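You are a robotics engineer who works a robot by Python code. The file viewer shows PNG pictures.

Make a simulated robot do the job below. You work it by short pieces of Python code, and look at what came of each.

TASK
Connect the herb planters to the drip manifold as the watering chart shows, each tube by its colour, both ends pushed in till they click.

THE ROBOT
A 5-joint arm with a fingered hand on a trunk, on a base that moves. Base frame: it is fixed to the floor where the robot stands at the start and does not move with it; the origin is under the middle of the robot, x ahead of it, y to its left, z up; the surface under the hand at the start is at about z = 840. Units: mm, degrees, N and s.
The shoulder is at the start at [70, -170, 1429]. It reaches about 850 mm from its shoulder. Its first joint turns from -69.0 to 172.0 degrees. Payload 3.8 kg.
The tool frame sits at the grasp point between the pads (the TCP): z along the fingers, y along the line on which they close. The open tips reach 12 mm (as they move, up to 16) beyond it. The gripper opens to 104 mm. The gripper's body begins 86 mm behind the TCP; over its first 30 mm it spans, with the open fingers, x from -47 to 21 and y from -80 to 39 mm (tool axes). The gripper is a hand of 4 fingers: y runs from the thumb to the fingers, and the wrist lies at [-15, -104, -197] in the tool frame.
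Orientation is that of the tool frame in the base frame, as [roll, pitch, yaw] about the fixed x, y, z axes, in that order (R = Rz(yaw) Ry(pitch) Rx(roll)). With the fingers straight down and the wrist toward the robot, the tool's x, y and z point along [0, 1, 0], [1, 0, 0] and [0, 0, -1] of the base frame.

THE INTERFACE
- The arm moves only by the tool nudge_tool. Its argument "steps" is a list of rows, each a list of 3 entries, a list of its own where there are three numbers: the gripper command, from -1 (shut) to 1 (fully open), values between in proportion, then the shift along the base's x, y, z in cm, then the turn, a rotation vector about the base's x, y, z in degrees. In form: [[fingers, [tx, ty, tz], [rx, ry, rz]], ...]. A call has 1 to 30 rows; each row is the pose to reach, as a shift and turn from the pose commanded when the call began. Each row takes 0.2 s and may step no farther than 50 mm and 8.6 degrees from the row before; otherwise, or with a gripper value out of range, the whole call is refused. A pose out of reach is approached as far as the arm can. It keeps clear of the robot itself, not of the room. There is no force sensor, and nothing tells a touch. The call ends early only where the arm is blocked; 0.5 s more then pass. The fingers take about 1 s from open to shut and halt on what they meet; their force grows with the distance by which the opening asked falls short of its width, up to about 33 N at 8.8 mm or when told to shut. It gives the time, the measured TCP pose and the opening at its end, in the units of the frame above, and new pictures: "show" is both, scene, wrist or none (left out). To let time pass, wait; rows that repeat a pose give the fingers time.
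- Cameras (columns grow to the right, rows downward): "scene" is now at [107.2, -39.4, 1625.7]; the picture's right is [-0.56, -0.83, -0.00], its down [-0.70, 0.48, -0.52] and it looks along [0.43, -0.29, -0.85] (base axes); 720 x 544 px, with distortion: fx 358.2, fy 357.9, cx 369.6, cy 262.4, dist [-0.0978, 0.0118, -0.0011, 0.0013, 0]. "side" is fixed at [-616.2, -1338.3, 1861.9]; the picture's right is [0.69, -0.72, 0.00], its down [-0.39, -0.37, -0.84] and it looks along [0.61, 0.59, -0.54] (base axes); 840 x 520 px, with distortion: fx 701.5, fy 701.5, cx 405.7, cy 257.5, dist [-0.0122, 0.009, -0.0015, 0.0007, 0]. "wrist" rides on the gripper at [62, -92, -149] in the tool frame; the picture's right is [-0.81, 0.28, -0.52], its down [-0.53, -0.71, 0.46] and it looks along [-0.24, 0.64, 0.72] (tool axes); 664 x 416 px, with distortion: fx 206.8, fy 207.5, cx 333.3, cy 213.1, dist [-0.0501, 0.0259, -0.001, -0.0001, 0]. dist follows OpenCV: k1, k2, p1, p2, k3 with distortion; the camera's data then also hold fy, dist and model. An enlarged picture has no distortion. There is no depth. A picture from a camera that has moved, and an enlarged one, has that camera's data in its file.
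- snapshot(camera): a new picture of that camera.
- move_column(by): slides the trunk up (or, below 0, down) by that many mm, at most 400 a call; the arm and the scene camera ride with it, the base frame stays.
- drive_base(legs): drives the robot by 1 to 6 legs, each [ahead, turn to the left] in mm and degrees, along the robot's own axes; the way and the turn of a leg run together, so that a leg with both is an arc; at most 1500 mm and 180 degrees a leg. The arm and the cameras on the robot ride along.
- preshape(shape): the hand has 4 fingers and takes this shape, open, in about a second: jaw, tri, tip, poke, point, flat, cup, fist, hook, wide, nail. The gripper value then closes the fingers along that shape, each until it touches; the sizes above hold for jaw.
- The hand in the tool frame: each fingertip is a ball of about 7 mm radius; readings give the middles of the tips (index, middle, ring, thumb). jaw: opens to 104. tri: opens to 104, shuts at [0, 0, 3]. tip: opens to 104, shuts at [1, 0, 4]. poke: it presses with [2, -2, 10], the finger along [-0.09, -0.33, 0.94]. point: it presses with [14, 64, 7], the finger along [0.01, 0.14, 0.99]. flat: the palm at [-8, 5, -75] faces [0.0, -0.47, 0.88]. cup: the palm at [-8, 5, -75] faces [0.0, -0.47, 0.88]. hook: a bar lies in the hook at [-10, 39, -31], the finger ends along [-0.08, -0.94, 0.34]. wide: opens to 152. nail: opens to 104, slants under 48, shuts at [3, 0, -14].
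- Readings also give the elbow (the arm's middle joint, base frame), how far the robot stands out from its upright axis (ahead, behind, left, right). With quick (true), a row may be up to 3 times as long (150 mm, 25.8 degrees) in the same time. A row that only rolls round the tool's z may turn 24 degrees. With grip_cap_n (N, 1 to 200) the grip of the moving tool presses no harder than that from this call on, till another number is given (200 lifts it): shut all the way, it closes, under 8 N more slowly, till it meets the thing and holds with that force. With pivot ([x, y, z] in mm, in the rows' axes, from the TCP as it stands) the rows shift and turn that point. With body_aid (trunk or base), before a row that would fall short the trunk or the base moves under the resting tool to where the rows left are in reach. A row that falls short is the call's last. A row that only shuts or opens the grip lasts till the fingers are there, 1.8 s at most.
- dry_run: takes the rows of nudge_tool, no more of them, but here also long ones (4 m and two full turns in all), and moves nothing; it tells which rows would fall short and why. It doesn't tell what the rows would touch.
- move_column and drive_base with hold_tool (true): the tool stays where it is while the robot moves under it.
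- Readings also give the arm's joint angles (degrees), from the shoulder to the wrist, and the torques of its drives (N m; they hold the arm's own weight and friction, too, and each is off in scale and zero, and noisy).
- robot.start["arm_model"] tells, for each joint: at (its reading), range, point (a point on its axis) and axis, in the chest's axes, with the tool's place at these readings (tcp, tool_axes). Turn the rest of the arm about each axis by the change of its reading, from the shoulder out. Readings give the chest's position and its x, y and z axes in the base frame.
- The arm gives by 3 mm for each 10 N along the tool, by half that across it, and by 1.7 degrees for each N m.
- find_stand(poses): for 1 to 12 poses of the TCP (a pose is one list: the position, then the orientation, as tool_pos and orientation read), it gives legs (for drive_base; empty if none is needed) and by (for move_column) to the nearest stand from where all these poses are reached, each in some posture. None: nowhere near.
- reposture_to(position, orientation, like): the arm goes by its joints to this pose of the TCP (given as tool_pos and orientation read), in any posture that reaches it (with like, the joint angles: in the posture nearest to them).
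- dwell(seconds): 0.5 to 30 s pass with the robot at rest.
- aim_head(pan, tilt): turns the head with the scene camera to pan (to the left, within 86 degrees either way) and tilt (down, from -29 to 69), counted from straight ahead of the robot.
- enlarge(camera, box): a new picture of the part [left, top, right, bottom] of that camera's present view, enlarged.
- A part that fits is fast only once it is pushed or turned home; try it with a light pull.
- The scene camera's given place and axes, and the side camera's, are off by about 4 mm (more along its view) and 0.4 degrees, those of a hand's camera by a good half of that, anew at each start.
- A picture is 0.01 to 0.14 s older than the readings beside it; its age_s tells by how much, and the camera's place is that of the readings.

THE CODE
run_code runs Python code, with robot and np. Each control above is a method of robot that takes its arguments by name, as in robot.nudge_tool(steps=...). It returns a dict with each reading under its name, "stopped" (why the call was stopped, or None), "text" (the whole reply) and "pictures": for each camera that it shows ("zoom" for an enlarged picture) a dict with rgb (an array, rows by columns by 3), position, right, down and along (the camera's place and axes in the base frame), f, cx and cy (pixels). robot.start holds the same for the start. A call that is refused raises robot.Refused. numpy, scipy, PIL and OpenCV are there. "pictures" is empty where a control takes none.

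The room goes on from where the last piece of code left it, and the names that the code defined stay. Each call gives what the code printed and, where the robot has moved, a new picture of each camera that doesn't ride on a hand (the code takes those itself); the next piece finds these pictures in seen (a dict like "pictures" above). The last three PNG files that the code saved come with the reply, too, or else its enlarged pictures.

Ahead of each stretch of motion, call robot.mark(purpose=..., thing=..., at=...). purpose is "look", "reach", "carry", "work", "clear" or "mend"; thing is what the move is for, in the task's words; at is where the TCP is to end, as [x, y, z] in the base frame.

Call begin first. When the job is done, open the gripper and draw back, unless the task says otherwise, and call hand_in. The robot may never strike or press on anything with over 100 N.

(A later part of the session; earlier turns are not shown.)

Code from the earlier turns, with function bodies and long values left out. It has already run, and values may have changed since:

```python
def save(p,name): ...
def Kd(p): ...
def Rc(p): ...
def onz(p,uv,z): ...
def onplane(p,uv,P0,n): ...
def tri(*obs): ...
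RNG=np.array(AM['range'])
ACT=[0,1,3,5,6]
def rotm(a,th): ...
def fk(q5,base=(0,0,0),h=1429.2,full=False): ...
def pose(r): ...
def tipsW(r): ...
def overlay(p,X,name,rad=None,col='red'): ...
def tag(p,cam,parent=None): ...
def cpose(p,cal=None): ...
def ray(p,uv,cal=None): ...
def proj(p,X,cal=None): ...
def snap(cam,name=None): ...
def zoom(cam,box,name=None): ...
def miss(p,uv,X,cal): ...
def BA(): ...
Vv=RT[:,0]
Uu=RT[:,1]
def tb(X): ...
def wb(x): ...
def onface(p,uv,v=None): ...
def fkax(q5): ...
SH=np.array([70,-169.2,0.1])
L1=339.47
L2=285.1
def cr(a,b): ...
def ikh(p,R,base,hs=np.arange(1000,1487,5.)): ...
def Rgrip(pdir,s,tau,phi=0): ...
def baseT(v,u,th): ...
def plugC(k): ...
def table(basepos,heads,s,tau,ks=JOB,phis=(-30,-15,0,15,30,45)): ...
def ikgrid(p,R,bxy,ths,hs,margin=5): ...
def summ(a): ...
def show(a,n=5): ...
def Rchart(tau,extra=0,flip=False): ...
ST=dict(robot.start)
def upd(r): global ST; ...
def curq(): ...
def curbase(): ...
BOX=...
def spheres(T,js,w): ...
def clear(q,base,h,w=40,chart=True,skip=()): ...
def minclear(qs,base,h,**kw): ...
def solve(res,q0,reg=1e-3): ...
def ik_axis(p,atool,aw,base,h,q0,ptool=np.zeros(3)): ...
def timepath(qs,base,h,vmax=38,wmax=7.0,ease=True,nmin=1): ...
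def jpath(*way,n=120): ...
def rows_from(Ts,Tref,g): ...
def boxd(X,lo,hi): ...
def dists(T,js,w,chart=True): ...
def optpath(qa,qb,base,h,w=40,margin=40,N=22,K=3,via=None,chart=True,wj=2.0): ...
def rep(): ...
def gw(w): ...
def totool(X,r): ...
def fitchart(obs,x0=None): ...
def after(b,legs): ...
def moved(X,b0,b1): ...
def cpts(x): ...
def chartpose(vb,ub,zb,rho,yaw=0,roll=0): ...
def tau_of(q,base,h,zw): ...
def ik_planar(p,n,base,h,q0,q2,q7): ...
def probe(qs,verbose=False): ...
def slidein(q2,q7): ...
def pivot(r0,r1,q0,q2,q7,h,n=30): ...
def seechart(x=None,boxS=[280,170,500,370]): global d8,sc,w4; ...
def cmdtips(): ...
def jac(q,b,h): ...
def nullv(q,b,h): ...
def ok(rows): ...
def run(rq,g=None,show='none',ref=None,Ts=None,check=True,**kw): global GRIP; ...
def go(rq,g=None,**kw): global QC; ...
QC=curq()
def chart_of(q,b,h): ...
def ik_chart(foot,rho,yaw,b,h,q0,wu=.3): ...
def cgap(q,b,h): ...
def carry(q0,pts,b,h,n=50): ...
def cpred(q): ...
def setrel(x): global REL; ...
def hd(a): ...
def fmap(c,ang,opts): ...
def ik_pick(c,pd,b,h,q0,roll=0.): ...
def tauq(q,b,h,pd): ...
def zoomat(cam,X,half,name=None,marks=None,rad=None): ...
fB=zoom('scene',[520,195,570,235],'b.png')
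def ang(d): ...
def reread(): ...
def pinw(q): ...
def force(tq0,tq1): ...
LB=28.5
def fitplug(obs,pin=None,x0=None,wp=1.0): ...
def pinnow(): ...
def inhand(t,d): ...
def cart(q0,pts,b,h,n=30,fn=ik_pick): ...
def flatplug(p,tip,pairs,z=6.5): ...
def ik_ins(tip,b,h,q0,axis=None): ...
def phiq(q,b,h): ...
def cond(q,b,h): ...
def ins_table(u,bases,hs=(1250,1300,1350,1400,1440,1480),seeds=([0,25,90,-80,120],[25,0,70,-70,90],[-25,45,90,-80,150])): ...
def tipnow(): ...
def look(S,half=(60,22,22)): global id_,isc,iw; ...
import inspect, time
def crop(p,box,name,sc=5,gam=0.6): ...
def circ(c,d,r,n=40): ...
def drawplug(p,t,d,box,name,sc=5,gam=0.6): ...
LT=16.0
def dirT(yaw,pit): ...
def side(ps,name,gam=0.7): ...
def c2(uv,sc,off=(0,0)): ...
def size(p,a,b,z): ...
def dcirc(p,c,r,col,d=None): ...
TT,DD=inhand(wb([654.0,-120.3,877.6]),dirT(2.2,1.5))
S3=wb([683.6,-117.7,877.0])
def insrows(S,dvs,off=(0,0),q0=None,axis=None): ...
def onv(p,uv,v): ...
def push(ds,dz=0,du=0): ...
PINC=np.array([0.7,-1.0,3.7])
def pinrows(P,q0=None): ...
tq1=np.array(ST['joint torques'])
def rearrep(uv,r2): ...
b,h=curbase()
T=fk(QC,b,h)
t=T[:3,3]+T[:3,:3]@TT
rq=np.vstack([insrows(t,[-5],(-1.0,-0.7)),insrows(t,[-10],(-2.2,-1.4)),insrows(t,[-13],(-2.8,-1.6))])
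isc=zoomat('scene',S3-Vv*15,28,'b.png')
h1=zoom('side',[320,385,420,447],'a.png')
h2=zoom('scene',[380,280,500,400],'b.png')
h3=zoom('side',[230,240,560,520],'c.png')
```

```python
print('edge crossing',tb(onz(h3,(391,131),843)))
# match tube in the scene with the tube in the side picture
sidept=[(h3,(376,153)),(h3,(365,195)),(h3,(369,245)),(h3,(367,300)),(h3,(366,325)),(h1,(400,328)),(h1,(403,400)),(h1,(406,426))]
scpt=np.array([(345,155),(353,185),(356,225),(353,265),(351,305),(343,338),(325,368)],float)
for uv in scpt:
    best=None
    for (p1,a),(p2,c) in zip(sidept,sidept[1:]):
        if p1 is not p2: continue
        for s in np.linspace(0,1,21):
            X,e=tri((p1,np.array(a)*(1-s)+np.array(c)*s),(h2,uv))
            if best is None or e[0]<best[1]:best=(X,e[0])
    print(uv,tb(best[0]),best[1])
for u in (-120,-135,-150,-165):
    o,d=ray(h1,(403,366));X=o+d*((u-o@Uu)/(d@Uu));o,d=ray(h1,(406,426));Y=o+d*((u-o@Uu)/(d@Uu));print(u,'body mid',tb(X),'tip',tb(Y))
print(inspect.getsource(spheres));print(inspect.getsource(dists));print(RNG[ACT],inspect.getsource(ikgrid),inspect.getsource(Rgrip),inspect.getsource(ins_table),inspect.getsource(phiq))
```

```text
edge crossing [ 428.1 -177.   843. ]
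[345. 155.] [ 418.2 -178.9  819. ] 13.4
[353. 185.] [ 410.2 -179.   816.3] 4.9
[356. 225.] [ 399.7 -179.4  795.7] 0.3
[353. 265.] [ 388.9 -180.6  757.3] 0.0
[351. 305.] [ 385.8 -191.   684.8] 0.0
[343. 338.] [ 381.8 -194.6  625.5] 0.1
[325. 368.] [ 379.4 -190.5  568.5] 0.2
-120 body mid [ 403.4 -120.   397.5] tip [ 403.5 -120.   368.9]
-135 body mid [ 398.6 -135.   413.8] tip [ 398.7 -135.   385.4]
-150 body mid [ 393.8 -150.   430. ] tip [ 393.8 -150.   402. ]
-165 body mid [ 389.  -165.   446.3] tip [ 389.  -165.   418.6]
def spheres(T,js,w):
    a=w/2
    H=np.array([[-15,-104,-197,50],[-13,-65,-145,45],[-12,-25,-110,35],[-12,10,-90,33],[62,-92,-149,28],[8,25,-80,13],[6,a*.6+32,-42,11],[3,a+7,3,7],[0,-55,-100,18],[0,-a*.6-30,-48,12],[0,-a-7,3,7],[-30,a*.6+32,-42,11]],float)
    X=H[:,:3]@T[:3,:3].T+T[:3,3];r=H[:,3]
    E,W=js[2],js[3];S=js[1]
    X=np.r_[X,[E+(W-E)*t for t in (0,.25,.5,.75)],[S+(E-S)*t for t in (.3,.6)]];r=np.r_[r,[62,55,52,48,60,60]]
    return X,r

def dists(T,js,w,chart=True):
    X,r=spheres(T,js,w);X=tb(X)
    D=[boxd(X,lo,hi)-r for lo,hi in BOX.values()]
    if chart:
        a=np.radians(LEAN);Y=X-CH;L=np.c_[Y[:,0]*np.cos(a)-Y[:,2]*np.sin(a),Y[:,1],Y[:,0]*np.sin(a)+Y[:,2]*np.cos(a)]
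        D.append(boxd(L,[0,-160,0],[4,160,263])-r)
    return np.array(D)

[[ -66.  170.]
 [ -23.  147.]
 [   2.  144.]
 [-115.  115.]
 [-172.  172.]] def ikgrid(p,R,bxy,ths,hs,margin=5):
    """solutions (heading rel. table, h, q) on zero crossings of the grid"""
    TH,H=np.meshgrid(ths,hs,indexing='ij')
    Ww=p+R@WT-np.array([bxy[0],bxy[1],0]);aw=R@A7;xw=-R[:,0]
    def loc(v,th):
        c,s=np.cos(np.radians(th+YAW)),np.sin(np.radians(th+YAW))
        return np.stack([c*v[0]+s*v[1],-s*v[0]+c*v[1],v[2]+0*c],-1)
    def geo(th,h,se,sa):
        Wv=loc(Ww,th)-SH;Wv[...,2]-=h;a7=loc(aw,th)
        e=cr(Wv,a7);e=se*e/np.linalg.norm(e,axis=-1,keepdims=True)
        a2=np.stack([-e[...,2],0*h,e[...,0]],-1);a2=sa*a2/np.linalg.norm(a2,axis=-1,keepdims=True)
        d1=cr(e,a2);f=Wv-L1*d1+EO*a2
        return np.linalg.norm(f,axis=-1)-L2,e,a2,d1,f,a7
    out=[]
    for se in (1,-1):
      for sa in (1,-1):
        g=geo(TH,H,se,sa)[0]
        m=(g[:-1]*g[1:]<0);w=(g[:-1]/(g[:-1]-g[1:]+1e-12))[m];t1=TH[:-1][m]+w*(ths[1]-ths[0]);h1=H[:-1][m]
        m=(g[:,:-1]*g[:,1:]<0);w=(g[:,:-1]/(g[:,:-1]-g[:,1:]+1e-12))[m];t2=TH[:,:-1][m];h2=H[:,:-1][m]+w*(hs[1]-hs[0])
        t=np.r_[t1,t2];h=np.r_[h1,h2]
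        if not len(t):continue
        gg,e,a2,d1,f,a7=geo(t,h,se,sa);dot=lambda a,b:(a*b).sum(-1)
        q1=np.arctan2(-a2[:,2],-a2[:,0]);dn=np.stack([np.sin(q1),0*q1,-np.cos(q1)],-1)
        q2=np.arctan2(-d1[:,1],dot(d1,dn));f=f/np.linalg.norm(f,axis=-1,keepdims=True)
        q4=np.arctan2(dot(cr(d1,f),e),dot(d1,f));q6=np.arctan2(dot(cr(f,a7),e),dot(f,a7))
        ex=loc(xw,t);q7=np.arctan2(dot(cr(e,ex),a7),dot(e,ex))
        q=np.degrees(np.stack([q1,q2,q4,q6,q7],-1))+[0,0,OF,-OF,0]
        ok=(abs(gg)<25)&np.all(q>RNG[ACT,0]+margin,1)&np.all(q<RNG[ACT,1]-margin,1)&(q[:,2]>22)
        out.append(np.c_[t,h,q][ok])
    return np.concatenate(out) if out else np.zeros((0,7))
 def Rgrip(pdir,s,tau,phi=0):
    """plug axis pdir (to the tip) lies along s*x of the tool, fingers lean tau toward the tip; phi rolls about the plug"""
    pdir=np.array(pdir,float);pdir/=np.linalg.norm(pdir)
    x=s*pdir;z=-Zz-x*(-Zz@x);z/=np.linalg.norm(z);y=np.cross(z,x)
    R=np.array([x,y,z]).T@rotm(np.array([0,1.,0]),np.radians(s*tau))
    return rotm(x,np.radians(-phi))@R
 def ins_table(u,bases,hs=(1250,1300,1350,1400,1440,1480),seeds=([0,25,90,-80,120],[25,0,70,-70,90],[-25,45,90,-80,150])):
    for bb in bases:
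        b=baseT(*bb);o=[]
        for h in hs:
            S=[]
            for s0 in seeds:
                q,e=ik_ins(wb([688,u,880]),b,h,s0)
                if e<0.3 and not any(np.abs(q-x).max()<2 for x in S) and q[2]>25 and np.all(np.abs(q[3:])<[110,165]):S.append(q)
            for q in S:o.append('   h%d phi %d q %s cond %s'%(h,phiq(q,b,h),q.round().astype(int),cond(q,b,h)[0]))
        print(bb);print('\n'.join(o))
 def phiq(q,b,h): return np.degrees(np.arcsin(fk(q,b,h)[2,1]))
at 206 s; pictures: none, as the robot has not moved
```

```python
HP=wb([381,-190,477]);HD=np.array([0,0,-1.])
def ddof(s,tau): return np.array([s*np.cos(np.radians(tau)),0,np.sin(np.radians(tau))])
rng=np.random.default_rng(0)
SEEDS=[[a,b_,c,d,e] for a,b_,c in ((-30,20,90),(20,15,60),(0,50,100),(50,10,50)) for d in (-70,0,60) for e in (-120,0,120)]
def allik(p,atool,aw,b,h,ptool=None,seeds=SEEDS):
    S=[]
    for s0 in seeds:
        q,e=ik_axis(p,atool,aw,b,h,s0,PINC if ptool is None else ptool)
        if e<0.3 and not any(np.abs(q-x).max()<2 for x in S) and q[2]>22:S.append(q)
    return S
t0=time.time()
b,h=curbase()
for s,tau in ((1,15),(1,35),(-1,40)):
    for hh in (600,700,800,900,1000,1100):
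        for q in allik(HP,ddof(s,tau),HD,b,hh):
            T=fk(q,b,hh);c=clear(q,b,hh)
            print(s,tau,hh,q.round(),'z dir',tb(T[:3,2]).round(2),'table',c['table'])
    print(time.time()-t0)
print(L1,L2,SH)
```

```text
1 15 900 [-58.  63.  87.  64. -52.] z dir [ 0.8  0.6 -0.3] table (210, 14)
1 15 1000 [-46.  35.  80.  49. -57.] z dir [ 1.   0.1 -0.3] table (271, 16)
1 15 1100 [-29.  20.  52.  56. -63.] z dir [ 0.9 -0.2 -0.3] table (285, 17)
7.678335428237915
1 35 1000 [-53.  46.  95.  28. -38.] z dir [ 0.8  0.1 -0.6] table (236, 15)
1 35 1100 [-38.  25.  76.  26. -45.] z dir [ 0.8 -0.2 -0.6] table (253, 1)
15.57410192489624
-1 40 900 [-58.  78.  87.  48. 101.] z dir [-0.4  0.7 -0.6] table (116, 14)
-1 40 1000 [-48.  48.  84.  29.  99.] z dir [ 0.1  0.8 -0.6] table (214, 4)
-1 40 1100 [-34.  30.  63.  30.  92.] z dir [ 0.3  0.7 -0.6] table (224, 4)
25.577377557754517
339.47 285.1 [  70.  -169.2    0.1]
at 206 s; pictures: none, as the robot has not moved
```

```python
o1_=zoom('side',[290,395,390,500],'a.png')
o2_=zoom('side',[325,462,375,493],'b.png')
save(fB,'c.png')
print(tb(cpose(fB)[0]),fB['cam'],fB['f'])
```

```text
[-41.4   3.4 863.9] scene 4551.3
at 206 s; pictures: a.png, b.png, c.png
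```

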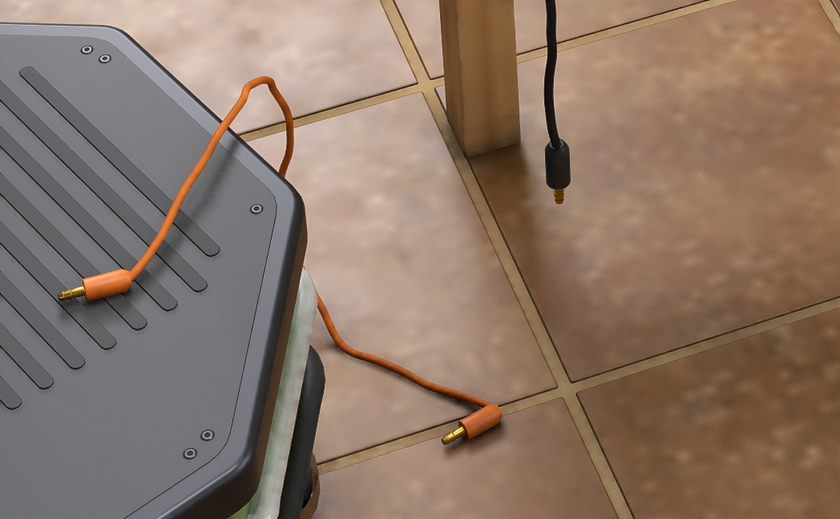

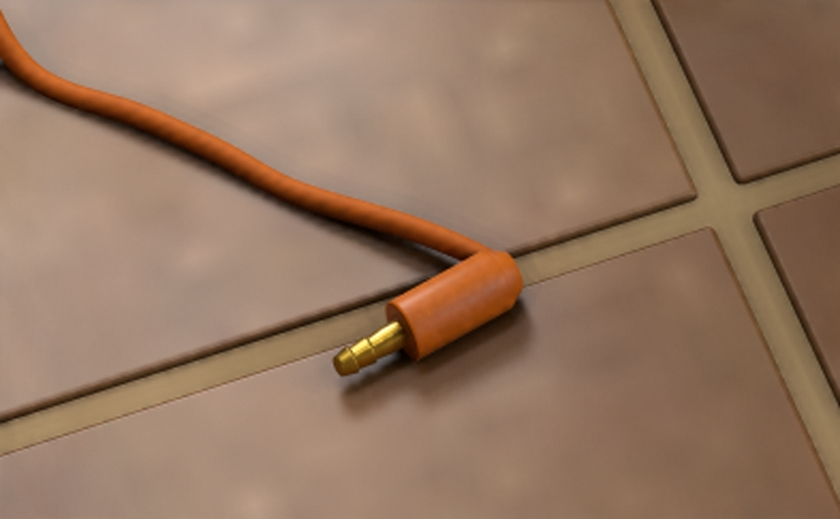

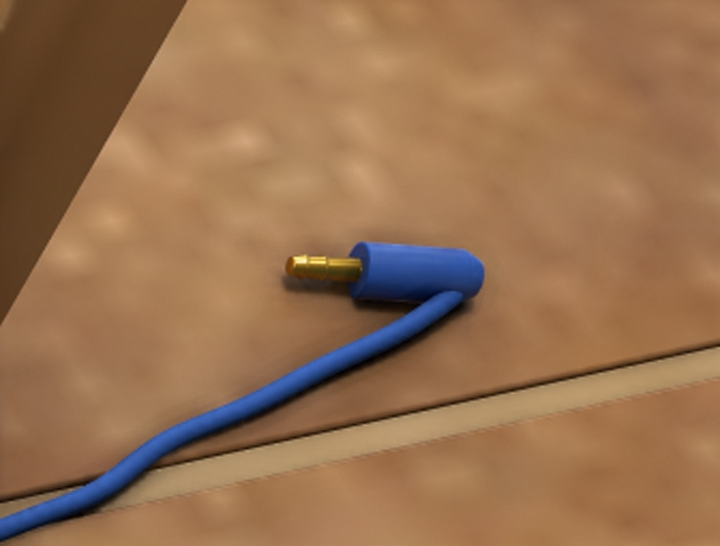

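```python
for nm,uv,z in (('tip',(343,363),6.6),('front',(403,332),6.6),('rear',(512,272),6.6),('tube1',(440,238),3),('tube2',(300,195),3),('tube3',(60,88),3)):
    print(nm,tb(onz(o2_,uv,z)))
for z in (200,230,260):
    print(z,[tb(onz(o1_,uv,z)).round().tolist() for uv in ((60,295),(130,278),(230,125),(302,200),(245,480),(130,28))])
print([k for k in ST['stands out']] if isinstance(ST['stands out'],list) else ST['stands out'])
TT0,DD0=TT.copy(),DD.copy()
def ins_tab(u,bases,tau=15,s=1,hs=(1250,1300,1350,1400,1440,1480)):
    for bb in bases:
        b=baseT(*bb);o=[]
        for h in hs:
            for q in allik(wb([660,u,877]),ddof(s,tau),Vv,b,h,seeds=([0,25,90,-80,120],[25,0,70,-70,90],[-25,45,90,-80,150],[30,30,50,-70,60]) if s>0 else ([0,25,90,-80,-60],[25,0,70,-70,-90],[-25,45,90,-80,-30])):
                if np.all(np.abs(q[3:])<[110,165]):
                    c=clear(q,b,h,w=14);o.append('   h%d phi %d q %s cond %s  tab %s pl %s'%(h,phiq(q,b,h),q.round().astype(int),cond(q,b,h)[0],c['table'][0],min(c[k] for k in c if k!='table')))
        print(bb);print('\n'.join(o))
ins_tab(-499,[(100,40,-10),(100,40,-25),(60,-40,-10),(60,-40,-25),(130,20,-15),(23,-100,-10)])
```

```text
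tip [366.   37.5   6.6]
front [380.4  40.3   6.6]
rear [407.2  46.5   6.6]
tube1 [396.6  64.2   3. ]
tube2 [372.3  87.1   3. ]
tube3 [332.8 135.6   3. ]
200 [[138.0, 80.0, 200.0], [182.0, 77.0, 200.0], [275.0, 181.0, 200.0], [300.0, 99.0, 200.0], [207.0, -102.0, 200.0], [236.0, 296.0, 200.0]]
230 [[135.0, 52.0, 230.0], [178.0, 49.0, 230.0], [269.0, 151.0, 230.0], [294.0, 70.0, 230.0], [203.0, -126.0, 230.0], [231.0, 264.0, 230.0]]
260 [[132.0, 24.0, 260.0], [174.0, 21.0, 260.0], [264.0, 121.0, 260.0], [288.0, 42.0, 260.0], [198.0, -151.0, 260.0], [226.0, 232.0, 260.0]]
[608.0, 272.0, 309.0, 462.0]
(100, 40, -10)
   h1250 phi -11 q [ 41  25  62 -83  73] cond 0.38  tab 28 pl (1, 4)
   h1300 phi -12 q [ 41  24  53 -74  74] cond 0.42  tab 28 pl (2, 4)
   h1350 phi -14 q [ 43  23  39 -63  74] cond 0.61  tab 28 pl (3, 4)
(100, 40, -25)

(60, -40, -10)
   h1250 phi -19 q [ 46  18  58 -87  76] cond 0.42  tab 26 pl (5, 4)
   h1300 phi -20 q [ 45  17  50 -78  77] cond 0.48  tab 26 pl (5, 4)
   h1350 phi -21 q [ 47  16  35 -67  77] cond 0.73  tab 26 pl (6, 4)
(60, -40, -25)

(130, 20, -15)
   h1250 phi -14 q [ 39  20  69 -88  72] cond 0.34  tab 28 pl (3, 4)
   h1300 phi -15 q [ 38  19  62 -80  73] cond 0.35  tab 27 pl (3, 4)
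   h1350 phi -16 q [ 38  18  51 -70  73] cond 0.41  tab 27 pl (4, 4)
   h1400 phi -18 q [ 43  17  33 -57  72] cond 0.74  tab 27 pl (5, 4)
(23, -100, -10)
   h1250 phi -25 q [ 51  12  49 -86  79] cond 0.52  tab 25 pl (7, 4)
   h1300 phi -26 q [ 52  12  39 -76  80] cond 0.66  tab 25 pl (7, 4)
at 206 s; pictures: none, as the robot has not moved
```

```python
b,h=curbase()
def brel(X):
    b,h=curbase();d=np.array(X)[:2]-np.array(b[:2]);a=np.radians(b[2]);return np.array([np.cos(a)*d[0]+np.sin(a)*d[1],-np.sin(a)*d[0]+np.cos(a)*d[1]])
for z in (235,240,245,250): print(z,[brel(onz(o1_,uv,z)).round().tolist() for uv in ((87,49),(104,58),(256,209),(208,435),(190,454))])
o3_=zoom('side',[255,440,305,471],'a.png')
ZD=242
dt=onz(o1_,(60,295),ZD+6.6);dr_=onz(o1_,(130,278),ZD+6.6);pd=(dt-dr_)/np.linalg.norm(dt-dr_);print(tb(dt),tb(dr_),np.linalg.norm(dt-dr_),ang(pd))
c=dt-pd*32+np.array([0,0,3])
for tau in (10,20):
  for hh in (800,850,900,950,1000,1040):
    for q in allik(c,ddof(1,tau),pd,b,hh):
        T,js=fk(q,b,hh,True);print(tau,hh,q.round(),'phi %d'%phiq(q,b,hh),'elbow',brel(js[2]).round(),round(js[2][2]),'tips z',[round(float((T@np.r_[x,1])[2]),1) for x in ([0,20,4],[0,-20,3])])
```

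```text
235 [[226.0, 110.0], [229.0, 95.0], [225.0, -82.0], [101.0, -207.0], [85.0, -211.0]]
240 [[223.0, 105.0], [227.0, 91.0], [222.0, -86.0], [98.0, -211.0], [83.0, -215.0]]
245 [[221.0, 101.0], [224.0, 86.0], [220.0, -90.0], [96.0, -215.0], [81.0, -219.0]]
250 [[218.0, 96.0], [222.0, 81.0], [218.0, -94.0], [94.0, -218.0], [79.0, -222.0]]
[133.1  34.9 248.6] [175.6  31.7 248.6] 42.62056120331613 175.69497218796053
10 800 [-40. -17. 125. -89. -71.] phi -25 elbow [-114.  -70.] 531 tips z [242.0, 260.4]
10 850 [-37. -15. 113. -81. -69.] phi -27 elbow [-103.  -83.] 569 tips z [241.5, 260.9]
10 900 [-33. -13. 101. -73. -67.] phi -28 elbow [-85. -94.] 606 tips z [241.1, 261.2]
10 950 [-28. -11.  87. -64. -65.] phi -29 elbow [ -61. -104.] 642 tips z [240.8, 261.6]
10 1000 [-22. -10.  71. -54. -63.] phi -30 elbow [ -26. -113.] 678 tips z [240.4, 261.9]
10 1040 [-15.  -9.  54. -44. -62.] phi -31 elbow [  14. -118.] 708 tips z [240.2, 262.1]
20 800 [-33. -15. 120. -99. -61.] phi -30 elbow [-83. -83.] 508 tips z [240.5, 261.6]
20 850 [-30. -13. 109. -91. -59.] phi -32 elbow [-71. -93.] 550 tips z [240.0, 262.1]
20 900 [-27. -11.  96. -82. -58.] phi -33 elbow [ -53. -102.] 589 tips z [239.5, 262.5]
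20 950 [-22. -10.  82. -73. -56.] phi -34 elbow [ -27. -110.] 629 tips z [239.1, 262.8]
20 1000 [-15.  -9.  64. -62. -55.] phi -36 elbow [  12. -117.] 668 tips z [238.8, 263.2]
20 1040 [ -7.  -8.  44. -51. -53.] phi -37 elbow [  60. -122.] 703 tips z [238.5, 263.4]
at 206 s; pictures: a.png
```

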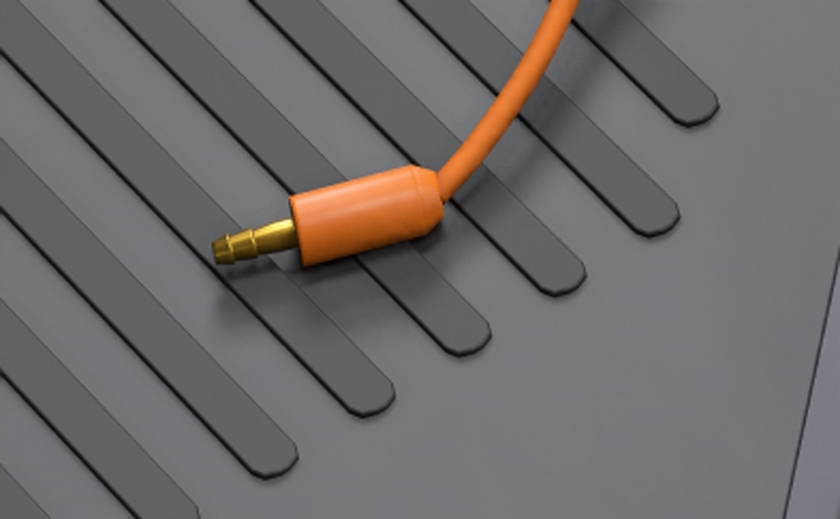

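```python
def ins_tab(u,bases,tau=15,s=1,hs=(1100,1150,1200,1250,1300,1350,1400,1440,1480),v=667):
    for bb in bases:
        b=baseT(*bb);o=[]
        for h in hs:
            for q in allik(wb([v,u,877]),ddof(s,tau),Vv,b,h,seeds=([0,25,90,-80,120],[25,0,70,-70,90],[-25,45,90,-80,150],[40,40,50,-70,60],[70,40,50,-70,60])):
                if np.all(np.abs(q[3:])<[112,168]):
                    c=clear(q,b,h,w=14);o.append('   h%d phi %d q %s cond %s  tab %s pl %s'%(h,phiq(q,b,h),q.round().astype(int),cond(q,b,h)[0],c['table'][0],min(c[k] for k in c if k!='table')))
        print(bb,'tau',tau);print('\n'.join(o))
ins_tab(-499,[(23,67,20),(23,67,35),(23,67,5),(60,60,15),(60,30,10),(50,0,15)],25)
ins_tab(-363,[(23,67,20)],25)
print(brel(onz(o1_,(305,500),30)),brel(onz(o1_,(312,380),60)))
```

```text
(23, 67, 20) tau 25
   h1100 phi 30 q [  1  71  83 -83 112] cond 0.48  tab 24 pl (2, 4)
   h1150 phi 25 q [  2  67  79 -78 112] cond 0.41  tab 25 pl (6, 7)
   h1200 phi 20 q [  3  62  73 -72 113] cond 0.39  tab 26 pl (6, 7)
   h1250 phi 15 q [  6  58  65 -65 112] cond 0.37  tab 27 pl (6, 7)
   h1300 phi 10 q [ 10  53  54 -57 110] cond 0.38  tab 28 pl (6, 7)
   h1350 phi 5 q [ 17  49  39 -45 107] cond 0.58  tab 29 pl (6, 7)
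(23, 67, 35) tau 25
   h1100 phi 65 q [-52  88  75 -95 151] cond 0.47  tab -34 pl (-4, 4)
   h1150 phi 53 q [-43  81  74 -87 149] cond 0.45  tab 10 pl (-4, 4)
   h1200 phi 42 q [-36  75  70 -78 146] cond 0.4  tab 21 pl (-4, 4)
   h1250 phi 33 q [-28  69  64 -69 143] cond 0.38  tab 23 pl (-2, 4)
   h1300 phi 24 q [-20  63  55 -58 139] cond 0.39  tab 25 pl (6, 7)
   h1350 phi 17 q [-10  57  41 -46 132] cond 0.52  tab 26 pl (6, 7)
(23, 67, 5) tau 25
   h1100 phi 4 q [ 42  45  70 -84  80] cond 0.32  tab 29 pl (6, 7)
   h1150 phi 3 q [ 38  43  67 -78  83] cond 0.33  tab 30 pl (6, 7)
   h1200 phi 1 q [ 36  42  61 -72  86] cond 0.36  tab 30 pl (6, 7)
   h1250 phi 0 q [ 35  40  53 -64  87] cond 0.41  tab 30 pl (6, 7)
   h1300 phi -3 q [ 38  37  40 -54  87] cond 0.59  tab 31 pl (6, 7)
(60, 60, 15) tau 25
   h1100 phi 27 q [  3  68  92 -87 109] cond 0.42  tab 24 pl (6, 7)
   h1150 phi 23 q [  2  64  87 -82 110] cond 0.4  tab 25 pl (6, 7)
   h1200 phi 18 q [  3  60  82 -77 111] cond 0.38  tab 26 pl (6, 7)
   h1250 phi 14 q [  4  56  75 -70 111] cond 0.36  tab 27 pl (6, 7)
   h1300 phi 9 q [  7  51  66 -62 110] cond 0.34  tab 28 pl (6, 7)
   h1350 phi 5 q [ 11  47  54 -53 108] cond 0.37  tab 29 pl (6, 7)
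   h1400 phi 0 q [ 19  43  36 -40 104] cond 0.63  tab 30 pl (6, 7)
(60, 30, 10) tau 25
   h1100 phi 16 q [ 20  56  92 -92  95] cond 0.36  tab 27 pl (6, 7)
   h1150 phi 13 q [ 16  53  89 -87  98] cond 0.34  tab 27 pl (6, 7)
   h1200 phi 10 q [ 14  51  84 -81 101] cond 0.33  tab 28 pl (6, 7)
   h1250 phi 7 q [ 14  47  77 -74 102] cond 0.31  tab 29 pl (6, 7)
   h1300 phi 3 q [ 14  44  69 -67 103] cond 0.29  tab 29 pl (6, 7)
   h1350 phi 0 q [ 17  41  58 -58 102] cond 0.33  tab 30 pl (6, 7)
   h1400 phi -3 q [ 22  38  42 -46 100] cond 0.48  tab 31 pl (6, 7)
(50, 0, 15) tau 25
   h1100 phi 20 q [ 12  61  96 -96 103] cond 0.38  tab 26 pl (6, 7)
   h1150 phi 17 q [  9  58  93 -91 106] cond 0.37  tab 27 pl (6, 7)
   h1200 phi 13 q [  7  55  88 -85 109] cond 0.35  tab 27 pl (6, 7)
   h1250 phi 9 q [  7  51  82 -78 110] cond 0.33  tab 28 pl (6, 7)
   h1300 phi 5 q [  8  48  74 -70 110] cond 0.32  tab 29 pl (6, 7)
   h1350 phi 1 q [ 10  44  63 -61 110] cond 0.29  tab 30 pl (6, 7)
   h1400 phi -1 q [ 15  40  49 -51 108] cond 0.37  tab 31 pl (6, 7)
   h1440 phi -5 q [ 23  37  31 -38 104] cond 0.71  tab 30 pl (6, 7)
(23, 67, 20) tau 25
   h1100 phi 16 q [  14   59   99 -103  104] cond 0.35  tab 27 pl (6, 7)
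   h1150 phi 14 q [ 11  56  95 -98 108] cond 0.35  tab 27 pl (6, 7)
   h1200 phi 11 q [  8  53  91 -92 112] cond 0.34  tab 28 pl (6, 7)
   h1250 phi 7 q [  7  50  85 -85 114] cond 0.32  tab 29 pl (6, 7)
   h1300 phi 4 q [  7  47  77 -77 115] cond 0.31  tab 29 pl (6, 7)
   h1350 phi 0 q [  9  43  68 -68 115] cond 0.29  tab 30 pl (6, 7)
   h1400 phi -3 q [ 12  40  56 -58 114] cond 0.29  tab 31 pl (6, 7)
   h1440 phi -6 q [ 17  37  42 -47 112] cond 0.45  tab 30 pl (6, 7)
[ 202.5 -139. ] [250.5 -85.3]
at 206 s; pictures: none, as the robot has not moved
```

```python
b,h=curbase()
HPK=1045;D25=ddof(1,25)
qpk=allik(HP,D25,HD,b,HPK);print(qpk);qpk=qpk[0]
Tp=fk(qpk,b,HPK);zdir=Tp[:3,2].copy();zdir[2]=0;zdir/=np.linalg.norm(zdir);print('approach',tb(zdir),'y',tb(Tp[:3,1]))
qpre,e=ik_axis(HP-zdir*65,D25,HD,b,HPK,qpk,PINC);print(qpre,e)
Tc=fk(QC,b,h);pc=Tc[:3,3]+Tc[:3,:3]@PINC
up=pinrows([pc+Vv*1.5]+[pc+Vv*1.5-Tc[:3,2]*d-Vv*k for d,k in ((8,1),(20,4),(40,10))]);print(up)
path=optpath(up[-1],qpre,b,h,w=40,margin=45)
full=np.vstack([jpath(*up)[:-1],path])
rq=timepath(full,b,h,vmax=40,wmax=8)
print(len(rq),minclear(rq,b,h,w=35))
for q in rq: T=fk(q,b,h);print(q.round(),tb(T[:3,3]).round())
```

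```text
[array([-43.7,  30.8,  80.1,  36.6, -51.1])]
approach [ 1.  -0.1  0. ] y [ 0.1  1.  -0. ]
[-50.2  27.4  81.1  41.7 -56. ] 2.943390247869386e-06
[[ 27.6  19.8  50.9 -76.8 108.4]
 [ 26.5  20.2  54.  -79.  108.5]
 [ 24.7  20.9  58.9 -82.4 108.7]
 [ 22.   22.   66.3 -87.5 109. ]]
29 {'table': (33, 7), 'plR': (103, 6), 'plL': (142, 9), 'man': (7, 7), 'plantsR': (127, 6), 'plantsL': (136, 4), 'chart': (97, 7)}
[ 26.  20.  56. -80. 109.] [ 665. -122.  891.]
[ 23.  22.  64. -86. 109.] [ 656. -129.  910.]
[ 18.  23.  71. -86. 105.] [ 640. -135.  912.]
[ 13.  23.  77. -84.  99.] [ 623. -138.  909.]
[  8.  24.  82. -82.  94.] [ 607. -140.  907.]
[  4.  25.  87. -80.  89.] [ 592. -142.  906.]
[ -0.  26.  90. -76.  84.] [ 579. -143.  905.]
[ -4.  27.  94. -73.  79.] [ 567. -144.  905.]
[ -7.  28.  96. -69.  74.] [ 557. -144.  905.]
[-11.  29.  99. -64.  69.] [ 548. -145.  905.]
[-14.  30. 100. -59.  64.] [ 540. -145.  905.]
[-17.  31. 102. -54.  59.] [ 532. -145.  905.]
[-20.  32. 103. -49.  54.] [ 524. -145.  905.]
[-22.  33. 103. -44.  49.] [ 516. -145.  905.]
[-25.  34. 104. -38.  43.] [ 507. -145.  904.]
[-28.  35. 104. -33.  38.] [ 497. -145.  904.]
[-30.  36. 104. -27.  32.] [ 486. -145.  903.]
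[-33.  37. 104. -22.  26.] [ 474. -145.  902.]
[-36.  37. 104. -17.  20.] [ 461. -146.  901.]
[-38.  38. 104. -12.  13.] [ 447. -147.  899.]
[-41.  38. 103.  -6.   6.] [ 433. -148.  897.]
[-43.  37. 102.  -0.  -2.] [ 417. -151.  894.]
[-45.  37. 100.   6. -10.] [ 402. -154.  890.]
[-47.  35.  97.  12. -19.] [ 386. -159.  885.]
[-48.  34.  94.  19. -28.] [ 370. -165.  881.]
[-49.  32.  90.  26. -37.] [ 352. -171.  877.]
[-50.  30.  86.  34. -47.] [ 334. -177.  875.]
[-50.  28.  82.  39. -53.] [ 320. -181.  875.]
[-50.  27.  81.  42. -56.] [ 313. -183.  875.]
at 206 s; pictures: none, as the robot has not moved
```

```python
path=optpath(up[-1],qpre,b,h,w=40,margin=65)
full=np.vstack([jpath(*up)[:-1],path])
rq=np.vstack([up[0],up[0],timepath(full,b,h,vmax=40,wmax=8.2)])
print(len(rq),minclear(rq,b,h,w=35))
g=np.r_[-1,gw(26),np.linspace(gw(26),gw(44),len(rq)-2)]
g=np.r_[gw(20),gw(26),np.interp(np.arange(len(rq)-2),[0,2,10],[gw(26),gw(26),gw(44)])]
robot.mark(purpose='clear',thing='black tube plug in outlet 3',at=[float(x) for x in fk(up[-1],b,h)[:3,3]])
go(rq[:4],g=g[:4])
robot.mark(purpose='reach',thing='second plug of the black tube',at=[float(x) for x in Tp[:3,3]])
go(rq[4:],g=g[4:])
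upd(robot.move_column(by=HPK-curbase()[1]));rep()
iw=zoomat('wrist',HP,110,'a.png',np.array([HP]))
id_=zoomat('side',HP,45,'b.png',np.array([HP]))
isc=zoomat('scene',HP,60,'c.png',np.array([HP]))
```

```text
30 {'table': (21, 7), 'plR': (103, 6), 'plL': (139, 9), 'man': (3, 7), 'plantsR': (127, 6), 'plantsL': (133, 4), 'chart': (89, 7)}
t 207.5 tcp(tab) [ 653.8 -132.1  913.1] w 28.0 q [ 22.5  21.9  64.9 -86.2 108.6] base(tab) [23.3 68.6] th 20.08 h 1441.0 | fk err [0.9 0.6 0.5] [-0.1 -0.1 -0.1]
  q-QC [-0.2  0.2  0.6 -0.1 -0.3] lag(tab) [ 0.6 -1.1  2.1]
would fall short: row 23 (row 23: the arm can't take that pose from this posture; short by 20.0 mm and 355.0 degrees; another posture of the arm reaches the last pose; with body_aid the robot looks for a place from which the rows are in reach)
fingertips at the last pose, as now bent (base frame): [[225.0, -277.0, 873.0], [175.0, -279.0, 903.0], [174.0, -281.0, 921.0], [205.0, -314.0, 874.0]]
Traceback (most recent call last):
  File "code129", line 10, in <module>
    go(rq[4:],g=g[4:])
    ~~^^^^^^^^^^^^^^^^
  File "code48", line 18, in go
    b,h=curbase();r=run(rq,g,ref=fk(QC,b,h),**kw)
                    ~~~^^^^^^^^^^^^^^^^^^^^^^^^^^
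  File "code48", line 12, in run
    print(d['text']);raise RuntimeError('short')
                     ^^^^^^^^^^^^^^^^^^^^^^^^^^^
RuntimeError: short
at 207 s; pictures: scene, side
```

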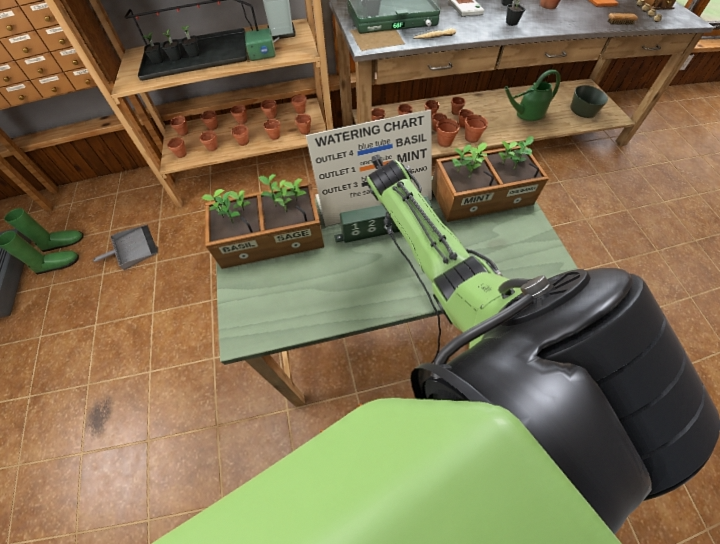

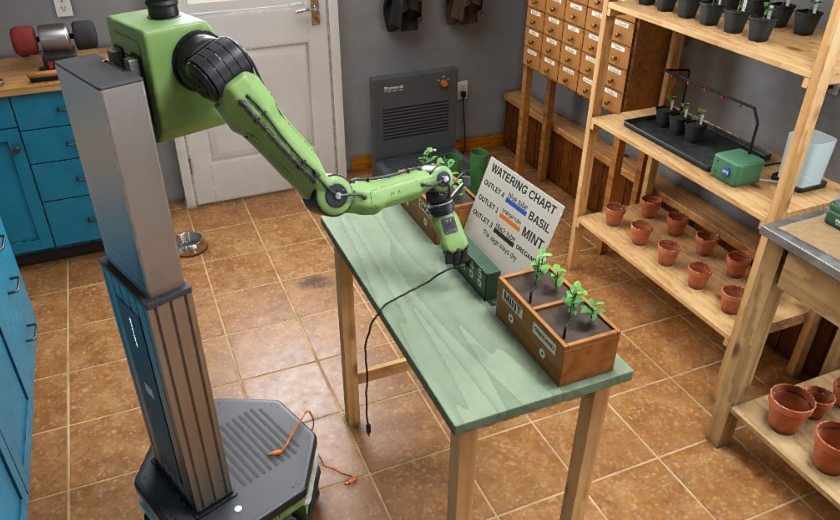

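```python
_rows_from=rows_from
def rows_from(Ts,ref,g):
    rows=_rows_from(Ts,ref,g);prev=np.zeros(3)
    for r in rows:
        v=np.array(r[2],float);n=np.linalg.norm(v)
        if n>90:
            w=v*(1-360/n)
            if np.linalg.norm(w-prev)<np.linalg.norm(v-prev):v=w
        r[2]=[float(x) for x in v];prev=v
    return rows
go(rq[4:],g=g[4:])
upd(robot.move_column(by=HPK-curbase()[1]));rep()
iw=zoomat('wrist',HP,110,'a.png',np.array([HP]))
id_=zoomat('side',HP,45,'b.png',np.array([HP]))
isc=zoomat('scene',HP,60,'c.png',np.array([HP]))
```

```text
t 213.2 tcp(tab) [ 310.8 -185.2  875. ] w 43.6 q [-50.5  27.8  81.5  41.4 -56.3] base(tab) [23.6 67.1] th 20.08 h 1441.3 | fk err [ 0.5 -0.7  1.8] [-0.1  0.   0. ]
  q-QC [-0.3  0.4  0.4 -0.3 -0.3] lag(tab) [-0.3 -1.   1.3]
t 218.1 tcp(tab) [ 310.9 -185.2  479.5] w 43.6 q [-50.2  27.6  81.2  41.5 -56.4] base(tab) [24.3 69.3] th 20.08 h 1044.2 | fk err [ 3.   0.9 -0.7] [-0.1 -0.1  0.1]
at 218 s; pictures: scene, side, a.png, b.png, c.png
```

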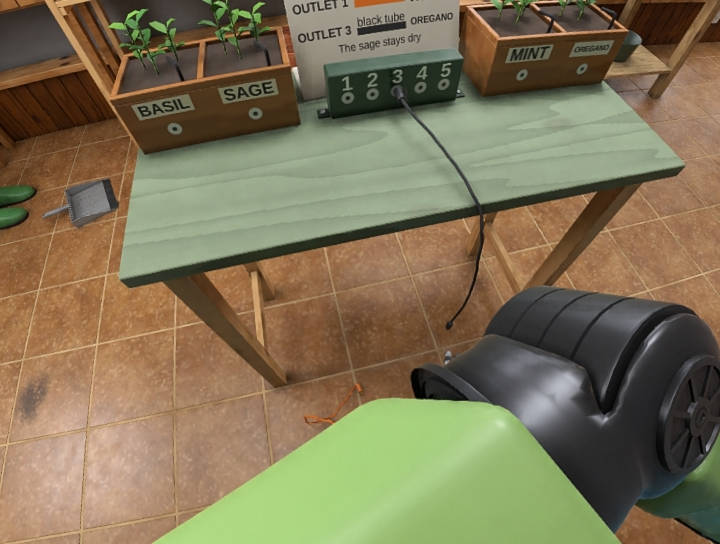

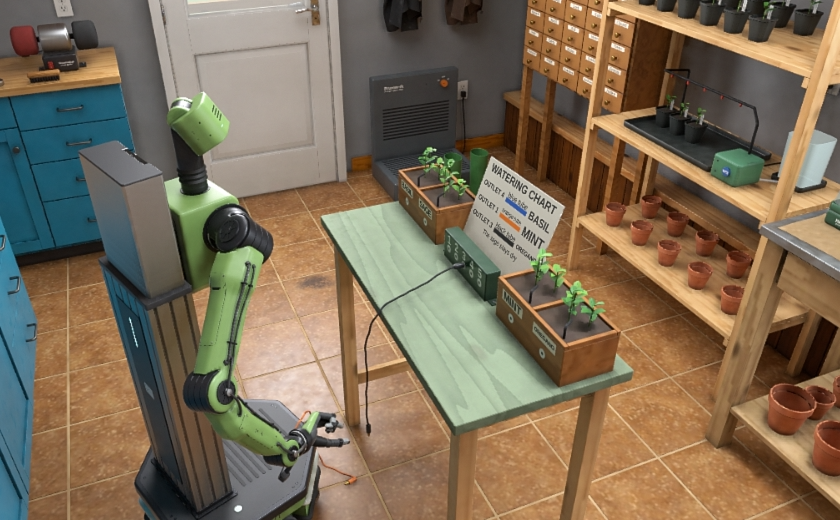

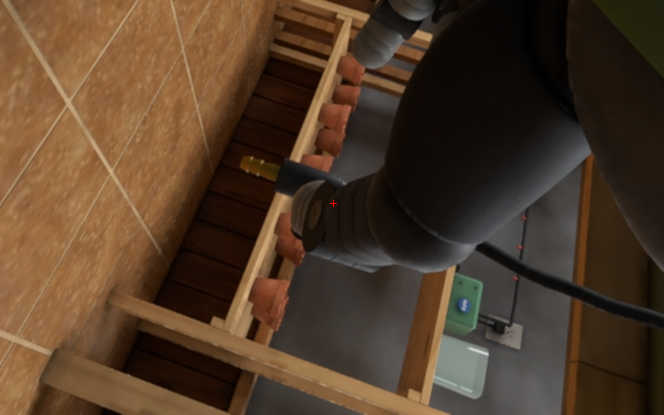

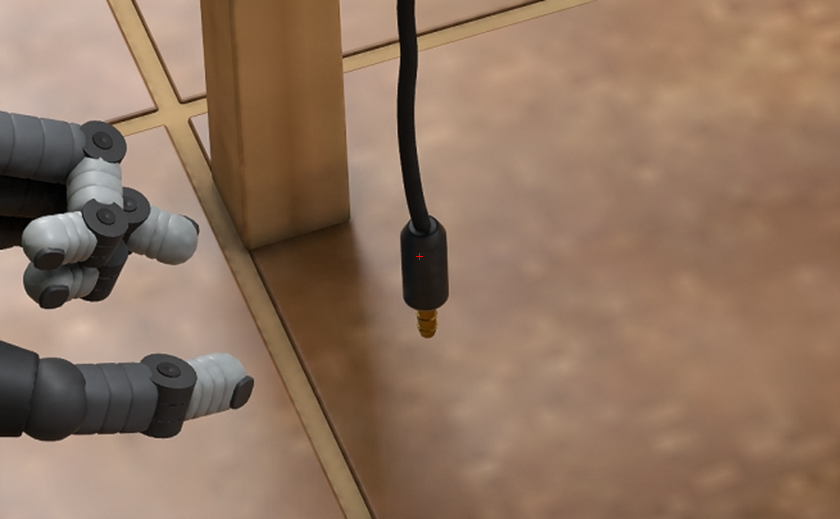

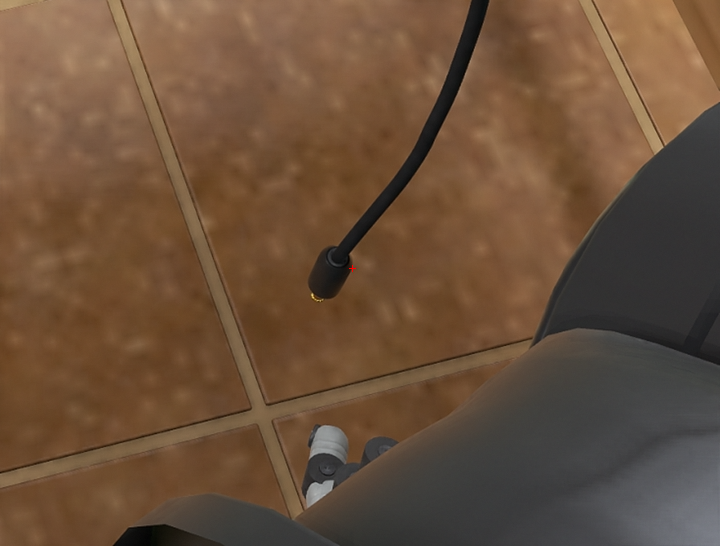

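```python
obs=[(iw,'tip',(241,163)),(iw,'front',(279,175)),(id_,'tip',(428,332)),(id_,'front',(426,298)),(id_,'rear',(423,227)),(isc,'rear',(338,256)),(isc,'tip',(316,297))]
t,d,e=fitplug(obs,None,(HP+HD*30,np.array([0.05,0,-1.])/np.linalg.norm([0.05,0,-1.])));print(tb(t),tb(d)*57.3,e)
for p,k,uv in obs: print(p['cam'],k,proj(p,t-d*{'tip':0,'front':LT,'rear':LT+LB}[k]).round(),uv)
print('fingertips in side',proj(id_,tipsW(ST)[[0,3]]).round(),'scene',proj(isc,tipsW(ST)[0]).round())
HT,HDn=t,d
m1=zoomat('scene',wb([683,-118,877]),62,'a.png')
m2=zoomat('scene',wb([683,-430,877]),50,'b.png')
m3=zoomat('side',wb([670,-130,877]),40,'c.png')
m4=zoomat('side',wb([683,-435,877]),50)
m5=zoomat('scene',wb([683,200,877]),60)
```

```text
[ 385.1 -184.5  437.6] [  1.1   0.5 -57.3] 0.49974601626204695
wrist tip [243. 161.] (241, 163)
wrist front [281. 174.] (279, 175)
side tip [431. 336.] (428, 332)
side front [428. 298.] (426, 298)
side rear [424. 229.] (423, 227)
scene rear [339. 259.] (338, 256)
scene tip [317. 298.] (316, 297)
fingertips in side [[173. 241.]
 [218. 386.]] scene [332. 447.]
at 218 s; pictures: a.png, b.png, c.png
```

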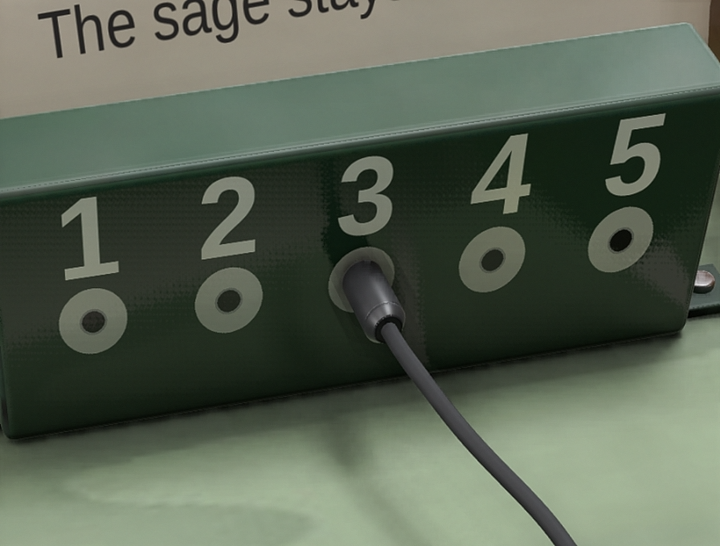

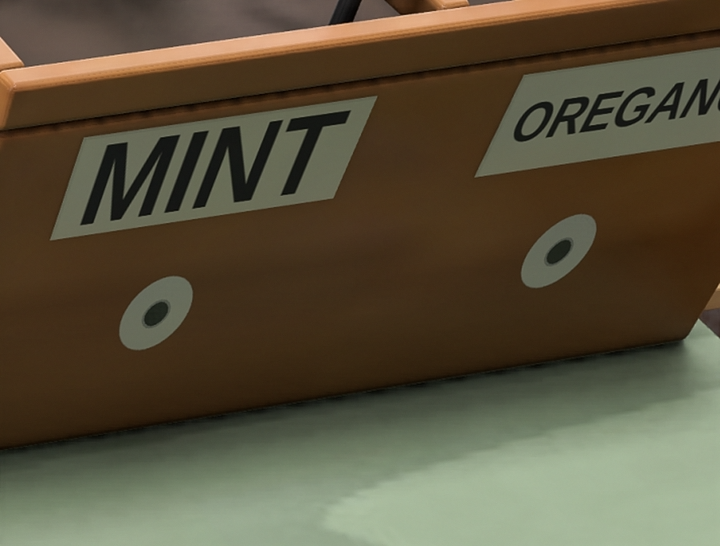

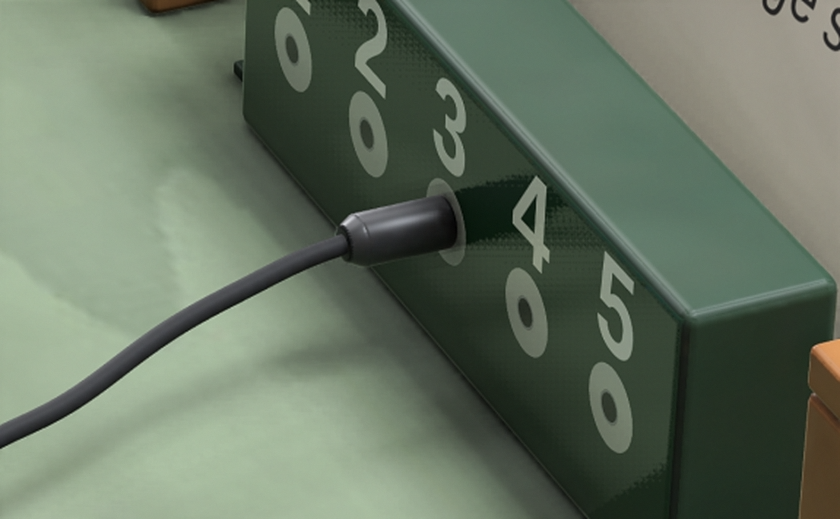

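```python
for nm,uv in (('o1',(93,321)),('o2',(228,300)),('o4',(492,259)),('o5',(621,240))): 
    uv2={'o1':(292,49),'o2':(367,134),'o4':(526,312),'o5':(610,407)}[nm];X,e=tri((m1,uv),(m3,uv2));print(nm,tb(X),e)
save(m4,'c.png')
b,h=curbase()
GP=HT-HDn*34
def axrows(P,D,axis,q0=None):
    b,h=curbase();q=QC if q0 is None else q0;qs=[]
    for p in P:
        q,e=ik_axis(p,D,axis,b,h,q,PINC);assert e<0.05,e;qs.append(q)
    return np.array(qs)
def cmdpin():
    b,h=curbase();T=fk(QC,b,h);return T[:3,3]+T[:3,:3]@PINC
def realpin():
    T=pose(ST);return T[:3,3]+T[:3,:3]@PINC
lag=realpin()-cmdpin();print('lag',tb(lag),tb(realpin()),tb(GP))
p0=cmdpin();p1=GP-lag*0.6
rq=axrows([p0+(p1-p0)*s for s in (0.25,0.6,0.88,1.0)],D25,HDn)
robot.mark(purpose='reach',thing='second plug of the black tube',at=[float(x) for x in fk(rq[-1],b,h)[:3,3]])
go(rq,g=[gw(40),gw(34),gw(28),gw(26)])
print('pin',tb(realpin()),tb(pinnow()),'goal',tb(GP))
iw=zoomat('wrist',GP,55,'a.png',np.array([GP]))
id_=zoomat('side',GP,26,'b.png',np.array([GP,*tipsW(ST)[[0,3]]]))
isc=zoomat('scene',GP,30,'c.png',np.array([GP,*tipsW(ST)[[0,3]]]))
```

```text
o1 [682.6 -32.  878.2] [0.5, 0.5]
o2 [682.6 -75.8 878.1] [0.4, 0.4]
o4 [ 682.5 -163.6  878.2] [0.5, 0.5]
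o5 [ 682.3 -207.7  878.2] [0.5, 0.5]
lag [-1.7 -2.8  1.1] [ 313.9 -186.4  477.3] [ 384.5 -184.8  471.6]
t 219.8 tcp(tab) [ 382.6 -184.   473.6] w 26.7 q [-41.7  28.8  78.5  37.  -52.6] base(tab) [24.3 69.3] th 20.08 h 1044.2 | fk err [ 0.9  1.4 -0.6] [-0.1 -0.1 -0.1]
  q-QC [ 0.1  0.  -0.1  0.  -0.4] lag(tab) [ 0.4 -0.6 -0.1]
pin [ 385.6 -185.3  471.5] [ 386.1 -184.2  472.5] goal [ 384.5 -184.8  471.6]
at 220 s; pictures: scene, side, a.png, b.png, c.png
```

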